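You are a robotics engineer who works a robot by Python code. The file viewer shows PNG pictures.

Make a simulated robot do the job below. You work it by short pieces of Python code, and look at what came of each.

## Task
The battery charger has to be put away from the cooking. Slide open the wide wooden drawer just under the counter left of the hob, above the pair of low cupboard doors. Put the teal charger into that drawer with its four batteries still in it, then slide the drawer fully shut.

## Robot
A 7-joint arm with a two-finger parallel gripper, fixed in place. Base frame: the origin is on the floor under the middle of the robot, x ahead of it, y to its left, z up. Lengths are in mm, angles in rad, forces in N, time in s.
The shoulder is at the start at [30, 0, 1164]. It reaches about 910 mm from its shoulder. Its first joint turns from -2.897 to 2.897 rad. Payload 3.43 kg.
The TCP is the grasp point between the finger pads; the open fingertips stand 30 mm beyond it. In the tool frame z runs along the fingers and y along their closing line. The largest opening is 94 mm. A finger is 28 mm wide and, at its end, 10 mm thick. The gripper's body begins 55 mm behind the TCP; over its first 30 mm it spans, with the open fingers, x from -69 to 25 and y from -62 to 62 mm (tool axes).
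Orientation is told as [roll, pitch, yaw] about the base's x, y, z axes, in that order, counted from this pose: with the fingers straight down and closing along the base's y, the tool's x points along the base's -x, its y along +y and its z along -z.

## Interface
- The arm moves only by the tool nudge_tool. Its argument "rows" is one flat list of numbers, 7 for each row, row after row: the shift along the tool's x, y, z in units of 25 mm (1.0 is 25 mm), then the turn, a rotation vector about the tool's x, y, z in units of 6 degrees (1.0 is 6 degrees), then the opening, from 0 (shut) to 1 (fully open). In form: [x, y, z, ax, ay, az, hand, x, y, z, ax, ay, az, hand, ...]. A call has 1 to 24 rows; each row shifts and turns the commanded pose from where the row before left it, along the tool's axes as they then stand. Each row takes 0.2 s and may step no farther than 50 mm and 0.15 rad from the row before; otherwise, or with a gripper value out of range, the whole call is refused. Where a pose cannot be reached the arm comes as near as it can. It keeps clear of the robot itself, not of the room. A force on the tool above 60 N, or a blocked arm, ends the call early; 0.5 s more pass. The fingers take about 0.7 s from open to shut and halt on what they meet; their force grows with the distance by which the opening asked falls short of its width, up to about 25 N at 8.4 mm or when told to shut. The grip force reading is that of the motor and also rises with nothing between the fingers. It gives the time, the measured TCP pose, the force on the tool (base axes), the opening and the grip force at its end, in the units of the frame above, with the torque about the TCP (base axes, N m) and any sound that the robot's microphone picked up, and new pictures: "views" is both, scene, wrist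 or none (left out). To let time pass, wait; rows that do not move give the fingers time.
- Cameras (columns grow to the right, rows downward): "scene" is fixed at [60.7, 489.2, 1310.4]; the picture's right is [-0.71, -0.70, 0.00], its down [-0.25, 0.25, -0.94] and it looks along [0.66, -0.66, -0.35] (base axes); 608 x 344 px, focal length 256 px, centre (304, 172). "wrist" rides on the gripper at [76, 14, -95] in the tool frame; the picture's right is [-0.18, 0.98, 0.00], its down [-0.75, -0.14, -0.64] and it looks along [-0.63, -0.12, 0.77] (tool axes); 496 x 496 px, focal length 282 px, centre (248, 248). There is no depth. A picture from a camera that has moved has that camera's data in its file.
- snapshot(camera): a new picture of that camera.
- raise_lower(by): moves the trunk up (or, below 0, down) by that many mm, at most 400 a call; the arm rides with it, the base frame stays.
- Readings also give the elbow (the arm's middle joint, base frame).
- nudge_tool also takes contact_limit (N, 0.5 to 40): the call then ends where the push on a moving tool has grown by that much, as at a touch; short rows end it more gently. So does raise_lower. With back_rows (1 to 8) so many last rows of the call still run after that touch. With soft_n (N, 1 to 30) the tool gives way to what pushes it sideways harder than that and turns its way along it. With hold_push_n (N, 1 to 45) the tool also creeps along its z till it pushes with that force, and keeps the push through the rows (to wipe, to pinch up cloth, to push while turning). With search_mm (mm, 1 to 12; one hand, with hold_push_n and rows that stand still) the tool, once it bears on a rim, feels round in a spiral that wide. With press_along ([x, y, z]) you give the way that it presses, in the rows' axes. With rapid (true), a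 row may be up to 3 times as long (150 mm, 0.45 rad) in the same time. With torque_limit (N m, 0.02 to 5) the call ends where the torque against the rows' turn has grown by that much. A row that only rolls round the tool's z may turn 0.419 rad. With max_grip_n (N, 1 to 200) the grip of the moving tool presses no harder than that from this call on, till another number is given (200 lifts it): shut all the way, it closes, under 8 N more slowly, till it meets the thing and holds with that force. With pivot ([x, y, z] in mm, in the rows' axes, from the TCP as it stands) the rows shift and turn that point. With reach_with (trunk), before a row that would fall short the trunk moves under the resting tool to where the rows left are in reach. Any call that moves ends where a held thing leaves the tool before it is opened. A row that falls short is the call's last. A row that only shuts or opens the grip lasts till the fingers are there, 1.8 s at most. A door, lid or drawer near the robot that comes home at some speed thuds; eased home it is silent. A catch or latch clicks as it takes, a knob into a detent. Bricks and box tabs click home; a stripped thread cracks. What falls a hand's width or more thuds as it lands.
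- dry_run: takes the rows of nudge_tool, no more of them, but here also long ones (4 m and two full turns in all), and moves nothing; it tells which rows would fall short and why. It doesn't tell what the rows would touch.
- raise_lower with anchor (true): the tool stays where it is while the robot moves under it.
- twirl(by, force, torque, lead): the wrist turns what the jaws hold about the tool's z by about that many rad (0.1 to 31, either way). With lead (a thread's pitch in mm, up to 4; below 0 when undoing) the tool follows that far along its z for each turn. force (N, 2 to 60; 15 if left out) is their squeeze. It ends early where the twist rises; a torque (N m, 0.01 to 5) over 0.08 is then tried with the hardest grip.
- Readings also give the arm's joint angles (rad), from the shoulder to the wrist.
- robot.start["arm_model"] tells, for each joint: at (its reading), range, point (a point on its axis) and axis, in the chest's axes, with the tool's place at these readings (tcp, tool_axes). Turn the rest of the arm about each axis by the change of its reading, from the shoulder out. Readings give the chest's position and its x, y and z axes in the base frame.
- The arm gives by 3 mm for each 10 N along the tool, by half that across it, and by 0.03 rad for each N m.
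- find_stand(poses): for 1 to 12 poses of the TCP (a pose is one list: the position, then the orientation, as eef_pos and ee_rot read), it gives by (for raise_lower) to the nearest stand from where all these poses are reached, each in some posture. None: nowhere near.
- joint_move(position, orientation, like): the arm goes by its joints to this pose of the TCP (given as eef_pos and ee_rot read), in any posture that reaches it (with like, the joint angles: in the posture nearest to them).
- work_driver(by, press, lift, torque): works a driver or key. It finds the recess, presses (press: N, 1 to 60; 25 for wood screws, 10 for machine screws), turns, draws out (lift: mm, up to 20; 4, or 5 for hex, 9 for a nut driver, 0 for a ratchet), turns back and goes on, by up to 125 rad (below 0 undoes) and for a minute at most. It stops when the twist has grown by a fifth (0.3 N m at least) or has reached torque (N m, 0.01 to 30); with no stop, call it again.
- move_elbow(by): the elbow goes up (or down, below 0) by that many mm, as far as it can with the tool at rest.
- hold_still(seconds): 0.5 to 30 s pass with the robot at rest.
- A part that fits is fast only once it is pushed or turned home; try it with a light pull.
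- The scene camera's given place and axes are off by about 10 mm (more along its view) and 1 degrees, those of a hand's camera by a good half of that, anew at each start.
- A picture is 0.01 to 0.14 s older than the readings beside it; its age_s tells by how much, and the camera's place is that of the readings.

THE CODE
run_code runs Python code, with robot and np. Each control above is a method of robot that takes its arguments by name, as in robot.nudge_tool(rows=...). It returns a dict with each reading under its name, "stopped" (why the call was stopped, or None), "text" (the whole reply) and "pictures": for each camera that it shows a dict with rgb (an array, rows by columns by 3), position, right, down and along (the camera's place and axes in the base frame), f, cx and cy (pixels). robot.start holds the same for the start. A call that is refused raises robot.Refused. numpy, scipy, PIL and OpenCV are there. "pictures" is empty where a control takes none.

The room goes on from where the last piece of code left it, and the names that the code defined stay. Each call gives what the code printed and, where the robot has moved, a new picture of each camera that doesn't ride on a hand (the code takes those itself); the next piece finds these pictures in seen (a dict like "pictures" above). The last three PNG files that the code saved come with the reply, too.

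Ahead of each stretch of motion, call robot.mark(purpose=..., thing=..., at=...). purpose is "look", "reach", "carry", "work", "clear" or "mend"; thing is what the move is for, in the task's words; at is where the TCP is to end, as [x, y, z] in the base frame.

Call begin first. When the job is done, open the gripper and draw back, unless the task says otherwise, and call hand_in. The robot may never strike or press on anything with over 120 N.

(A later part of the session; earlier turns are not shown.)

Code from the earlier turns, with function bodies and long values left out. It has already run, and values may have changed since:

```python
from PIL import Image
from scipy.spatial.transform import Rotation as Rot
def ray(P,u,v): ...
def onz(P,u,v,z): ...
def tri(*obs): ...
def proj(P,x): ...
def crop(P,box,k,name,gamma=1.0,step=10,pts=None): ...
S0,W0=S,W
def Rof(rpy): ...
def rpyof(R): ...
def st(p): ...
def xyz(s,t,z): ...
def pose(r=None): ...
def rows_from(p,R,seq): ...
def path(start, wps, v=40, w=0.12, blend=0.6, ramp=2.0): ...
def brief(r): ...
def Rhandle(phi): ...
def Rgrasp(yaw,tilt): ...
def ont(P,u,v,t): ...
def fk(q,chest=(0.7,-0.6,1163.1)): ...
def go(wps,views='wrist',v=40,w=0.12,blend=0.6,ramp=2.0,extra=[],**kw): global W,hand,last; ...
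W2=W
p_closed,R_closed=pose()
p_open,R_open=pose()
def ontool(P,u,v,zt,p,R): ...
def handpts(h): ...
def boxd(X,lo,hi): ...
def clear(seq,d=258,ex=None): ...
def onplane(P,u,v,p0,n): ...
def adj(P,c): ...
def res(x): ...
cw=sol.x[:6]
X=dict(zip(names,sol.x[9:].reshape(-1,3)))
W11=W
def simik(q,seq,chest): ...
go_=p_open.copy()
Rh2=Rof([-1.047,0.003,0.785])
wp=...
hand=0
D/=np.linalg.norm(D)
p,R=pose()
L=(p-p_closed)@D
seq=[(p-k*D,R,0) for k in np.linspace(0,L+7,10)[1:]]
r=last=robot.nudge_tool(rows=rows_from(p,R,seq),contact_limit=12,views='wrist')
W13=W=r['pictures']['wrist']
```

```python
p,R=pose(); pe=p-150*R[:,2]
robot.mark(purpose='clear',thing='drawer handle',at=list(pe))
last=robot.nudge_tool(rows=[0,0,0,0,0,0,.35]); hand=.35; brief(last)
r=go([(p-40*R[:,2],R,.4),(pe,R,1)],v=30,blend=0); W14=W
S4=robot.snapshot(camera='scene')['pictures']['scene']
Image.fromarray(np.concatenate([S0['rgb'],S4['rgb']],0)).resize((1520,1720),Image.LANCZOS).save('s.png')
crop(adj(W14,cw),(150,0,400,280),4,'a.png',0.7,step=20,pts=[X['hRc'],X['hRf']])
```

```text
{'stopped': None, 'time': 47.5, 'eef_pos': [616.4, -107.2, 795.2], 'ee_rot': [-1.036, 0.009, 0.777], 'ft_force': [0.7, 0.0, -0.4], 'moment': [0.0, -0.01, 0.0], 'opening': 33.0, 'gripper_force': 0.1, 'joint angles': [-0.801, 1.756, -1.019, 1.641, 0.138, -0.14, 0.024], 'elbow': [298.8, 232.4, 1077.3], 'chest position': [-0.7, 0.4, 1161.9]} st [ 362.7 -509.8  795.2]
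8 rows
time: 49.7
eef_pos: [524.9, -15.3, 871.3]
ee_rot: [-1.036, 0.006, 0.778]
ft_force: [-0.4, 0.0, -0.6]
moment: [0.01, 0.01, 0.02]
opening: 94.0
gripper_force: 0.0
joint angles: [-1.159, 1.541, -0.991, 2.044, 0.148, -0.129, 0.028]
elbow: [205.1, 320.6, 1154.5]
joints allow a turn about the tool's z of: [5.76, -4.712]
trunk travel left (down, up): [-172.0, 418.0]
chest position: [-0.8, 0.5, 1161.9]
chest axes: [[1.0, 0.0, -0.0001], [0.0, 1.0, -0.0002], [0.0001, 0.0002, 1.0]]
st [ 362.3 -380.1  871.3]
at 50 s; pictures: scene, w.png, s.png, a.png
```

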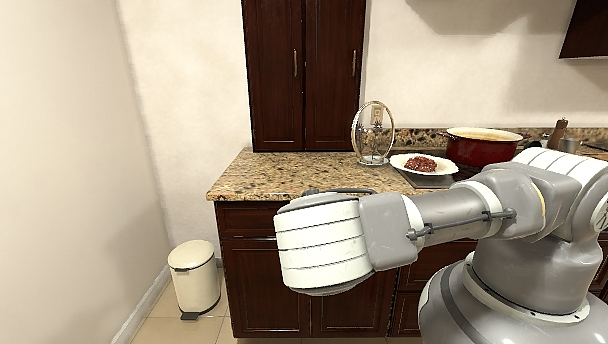

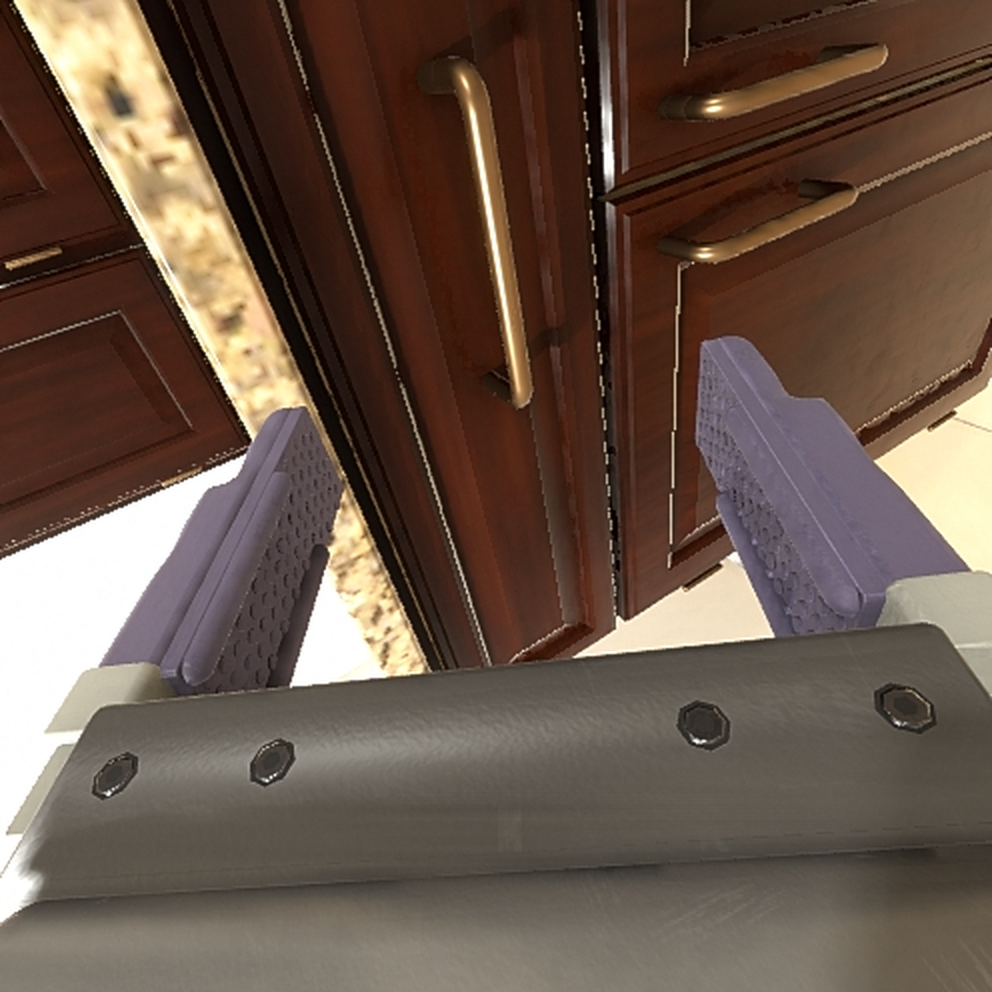

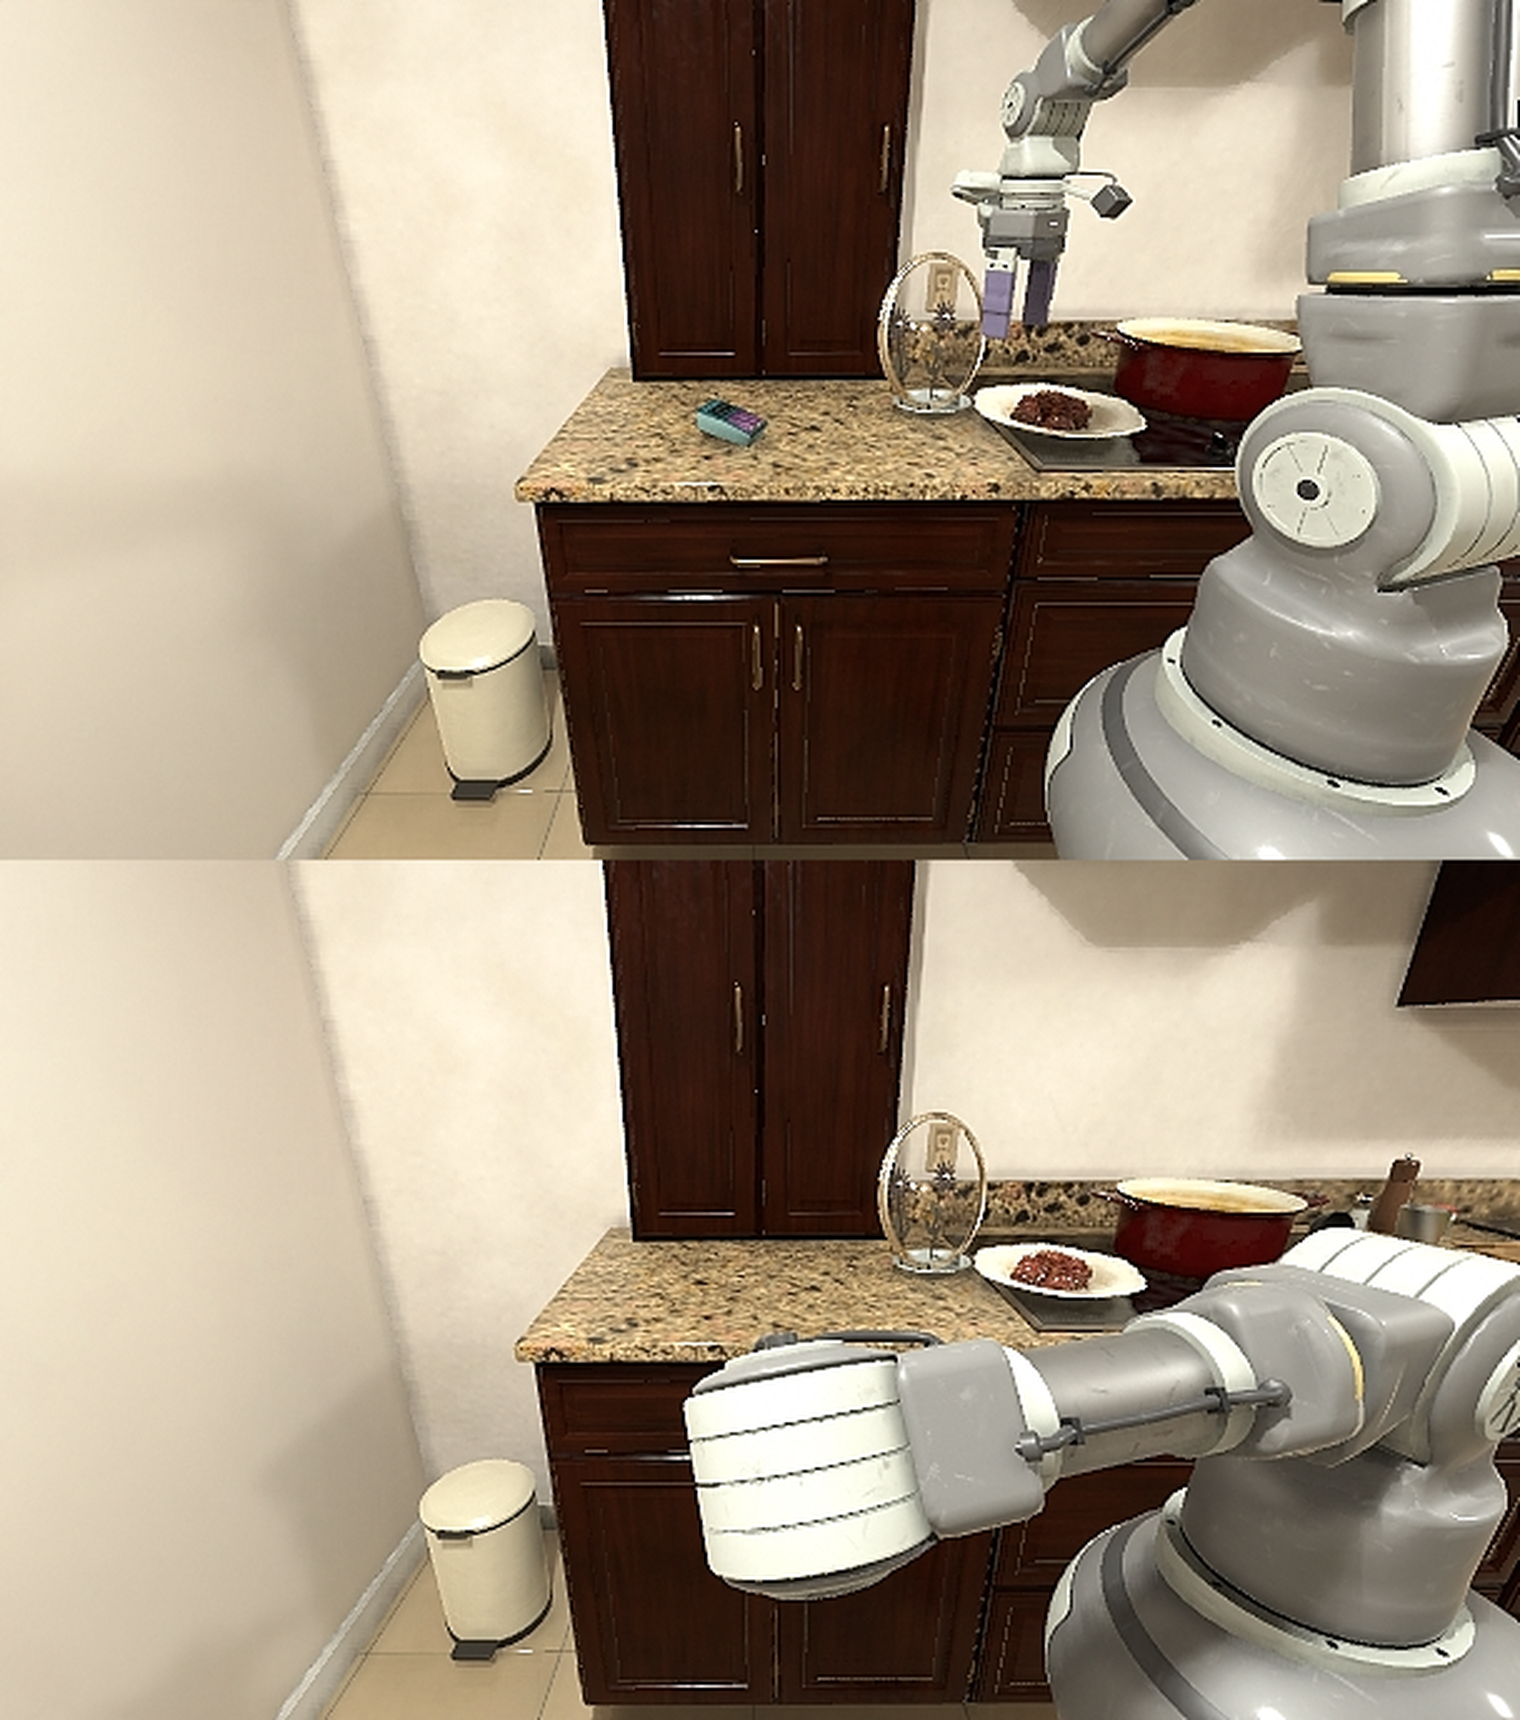

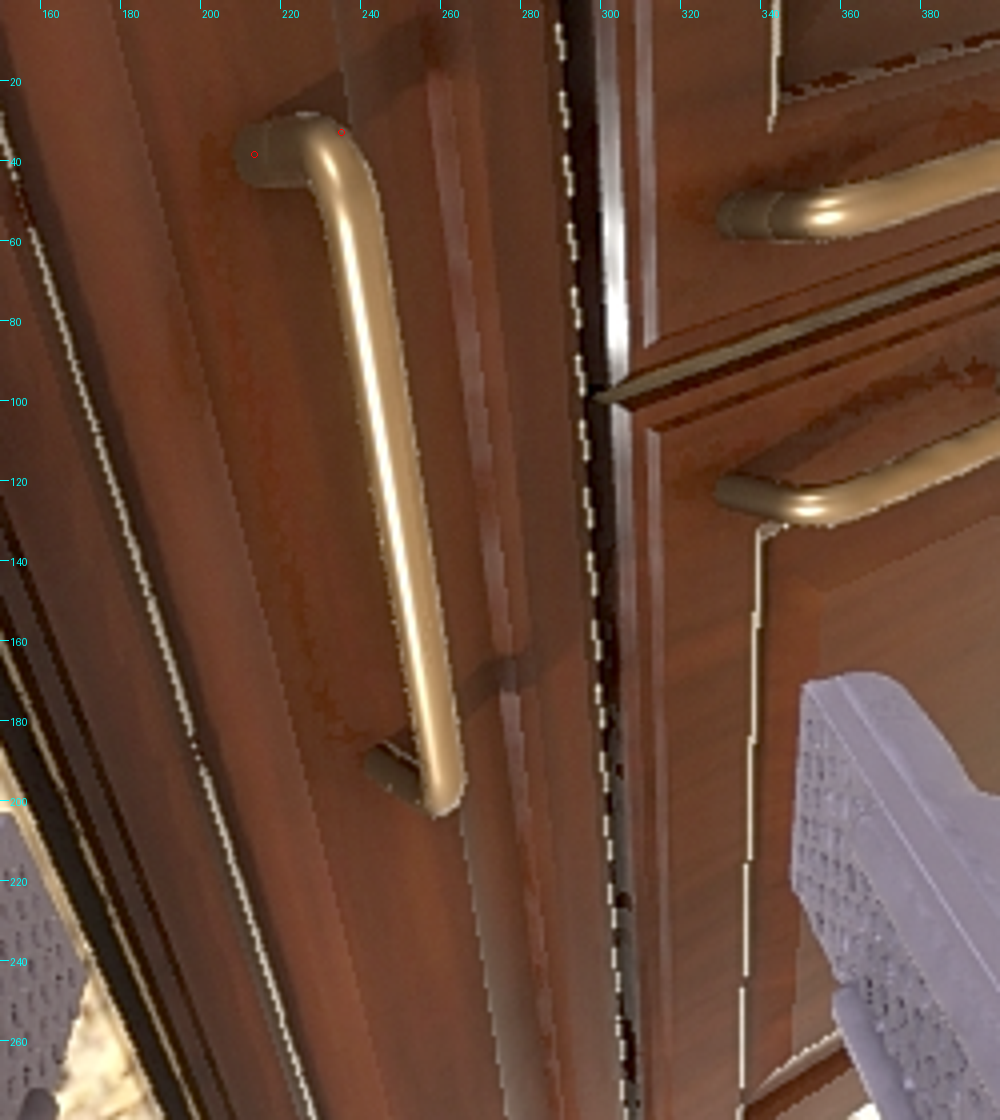

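Request:
hand_in()

```text
Handed in.
```

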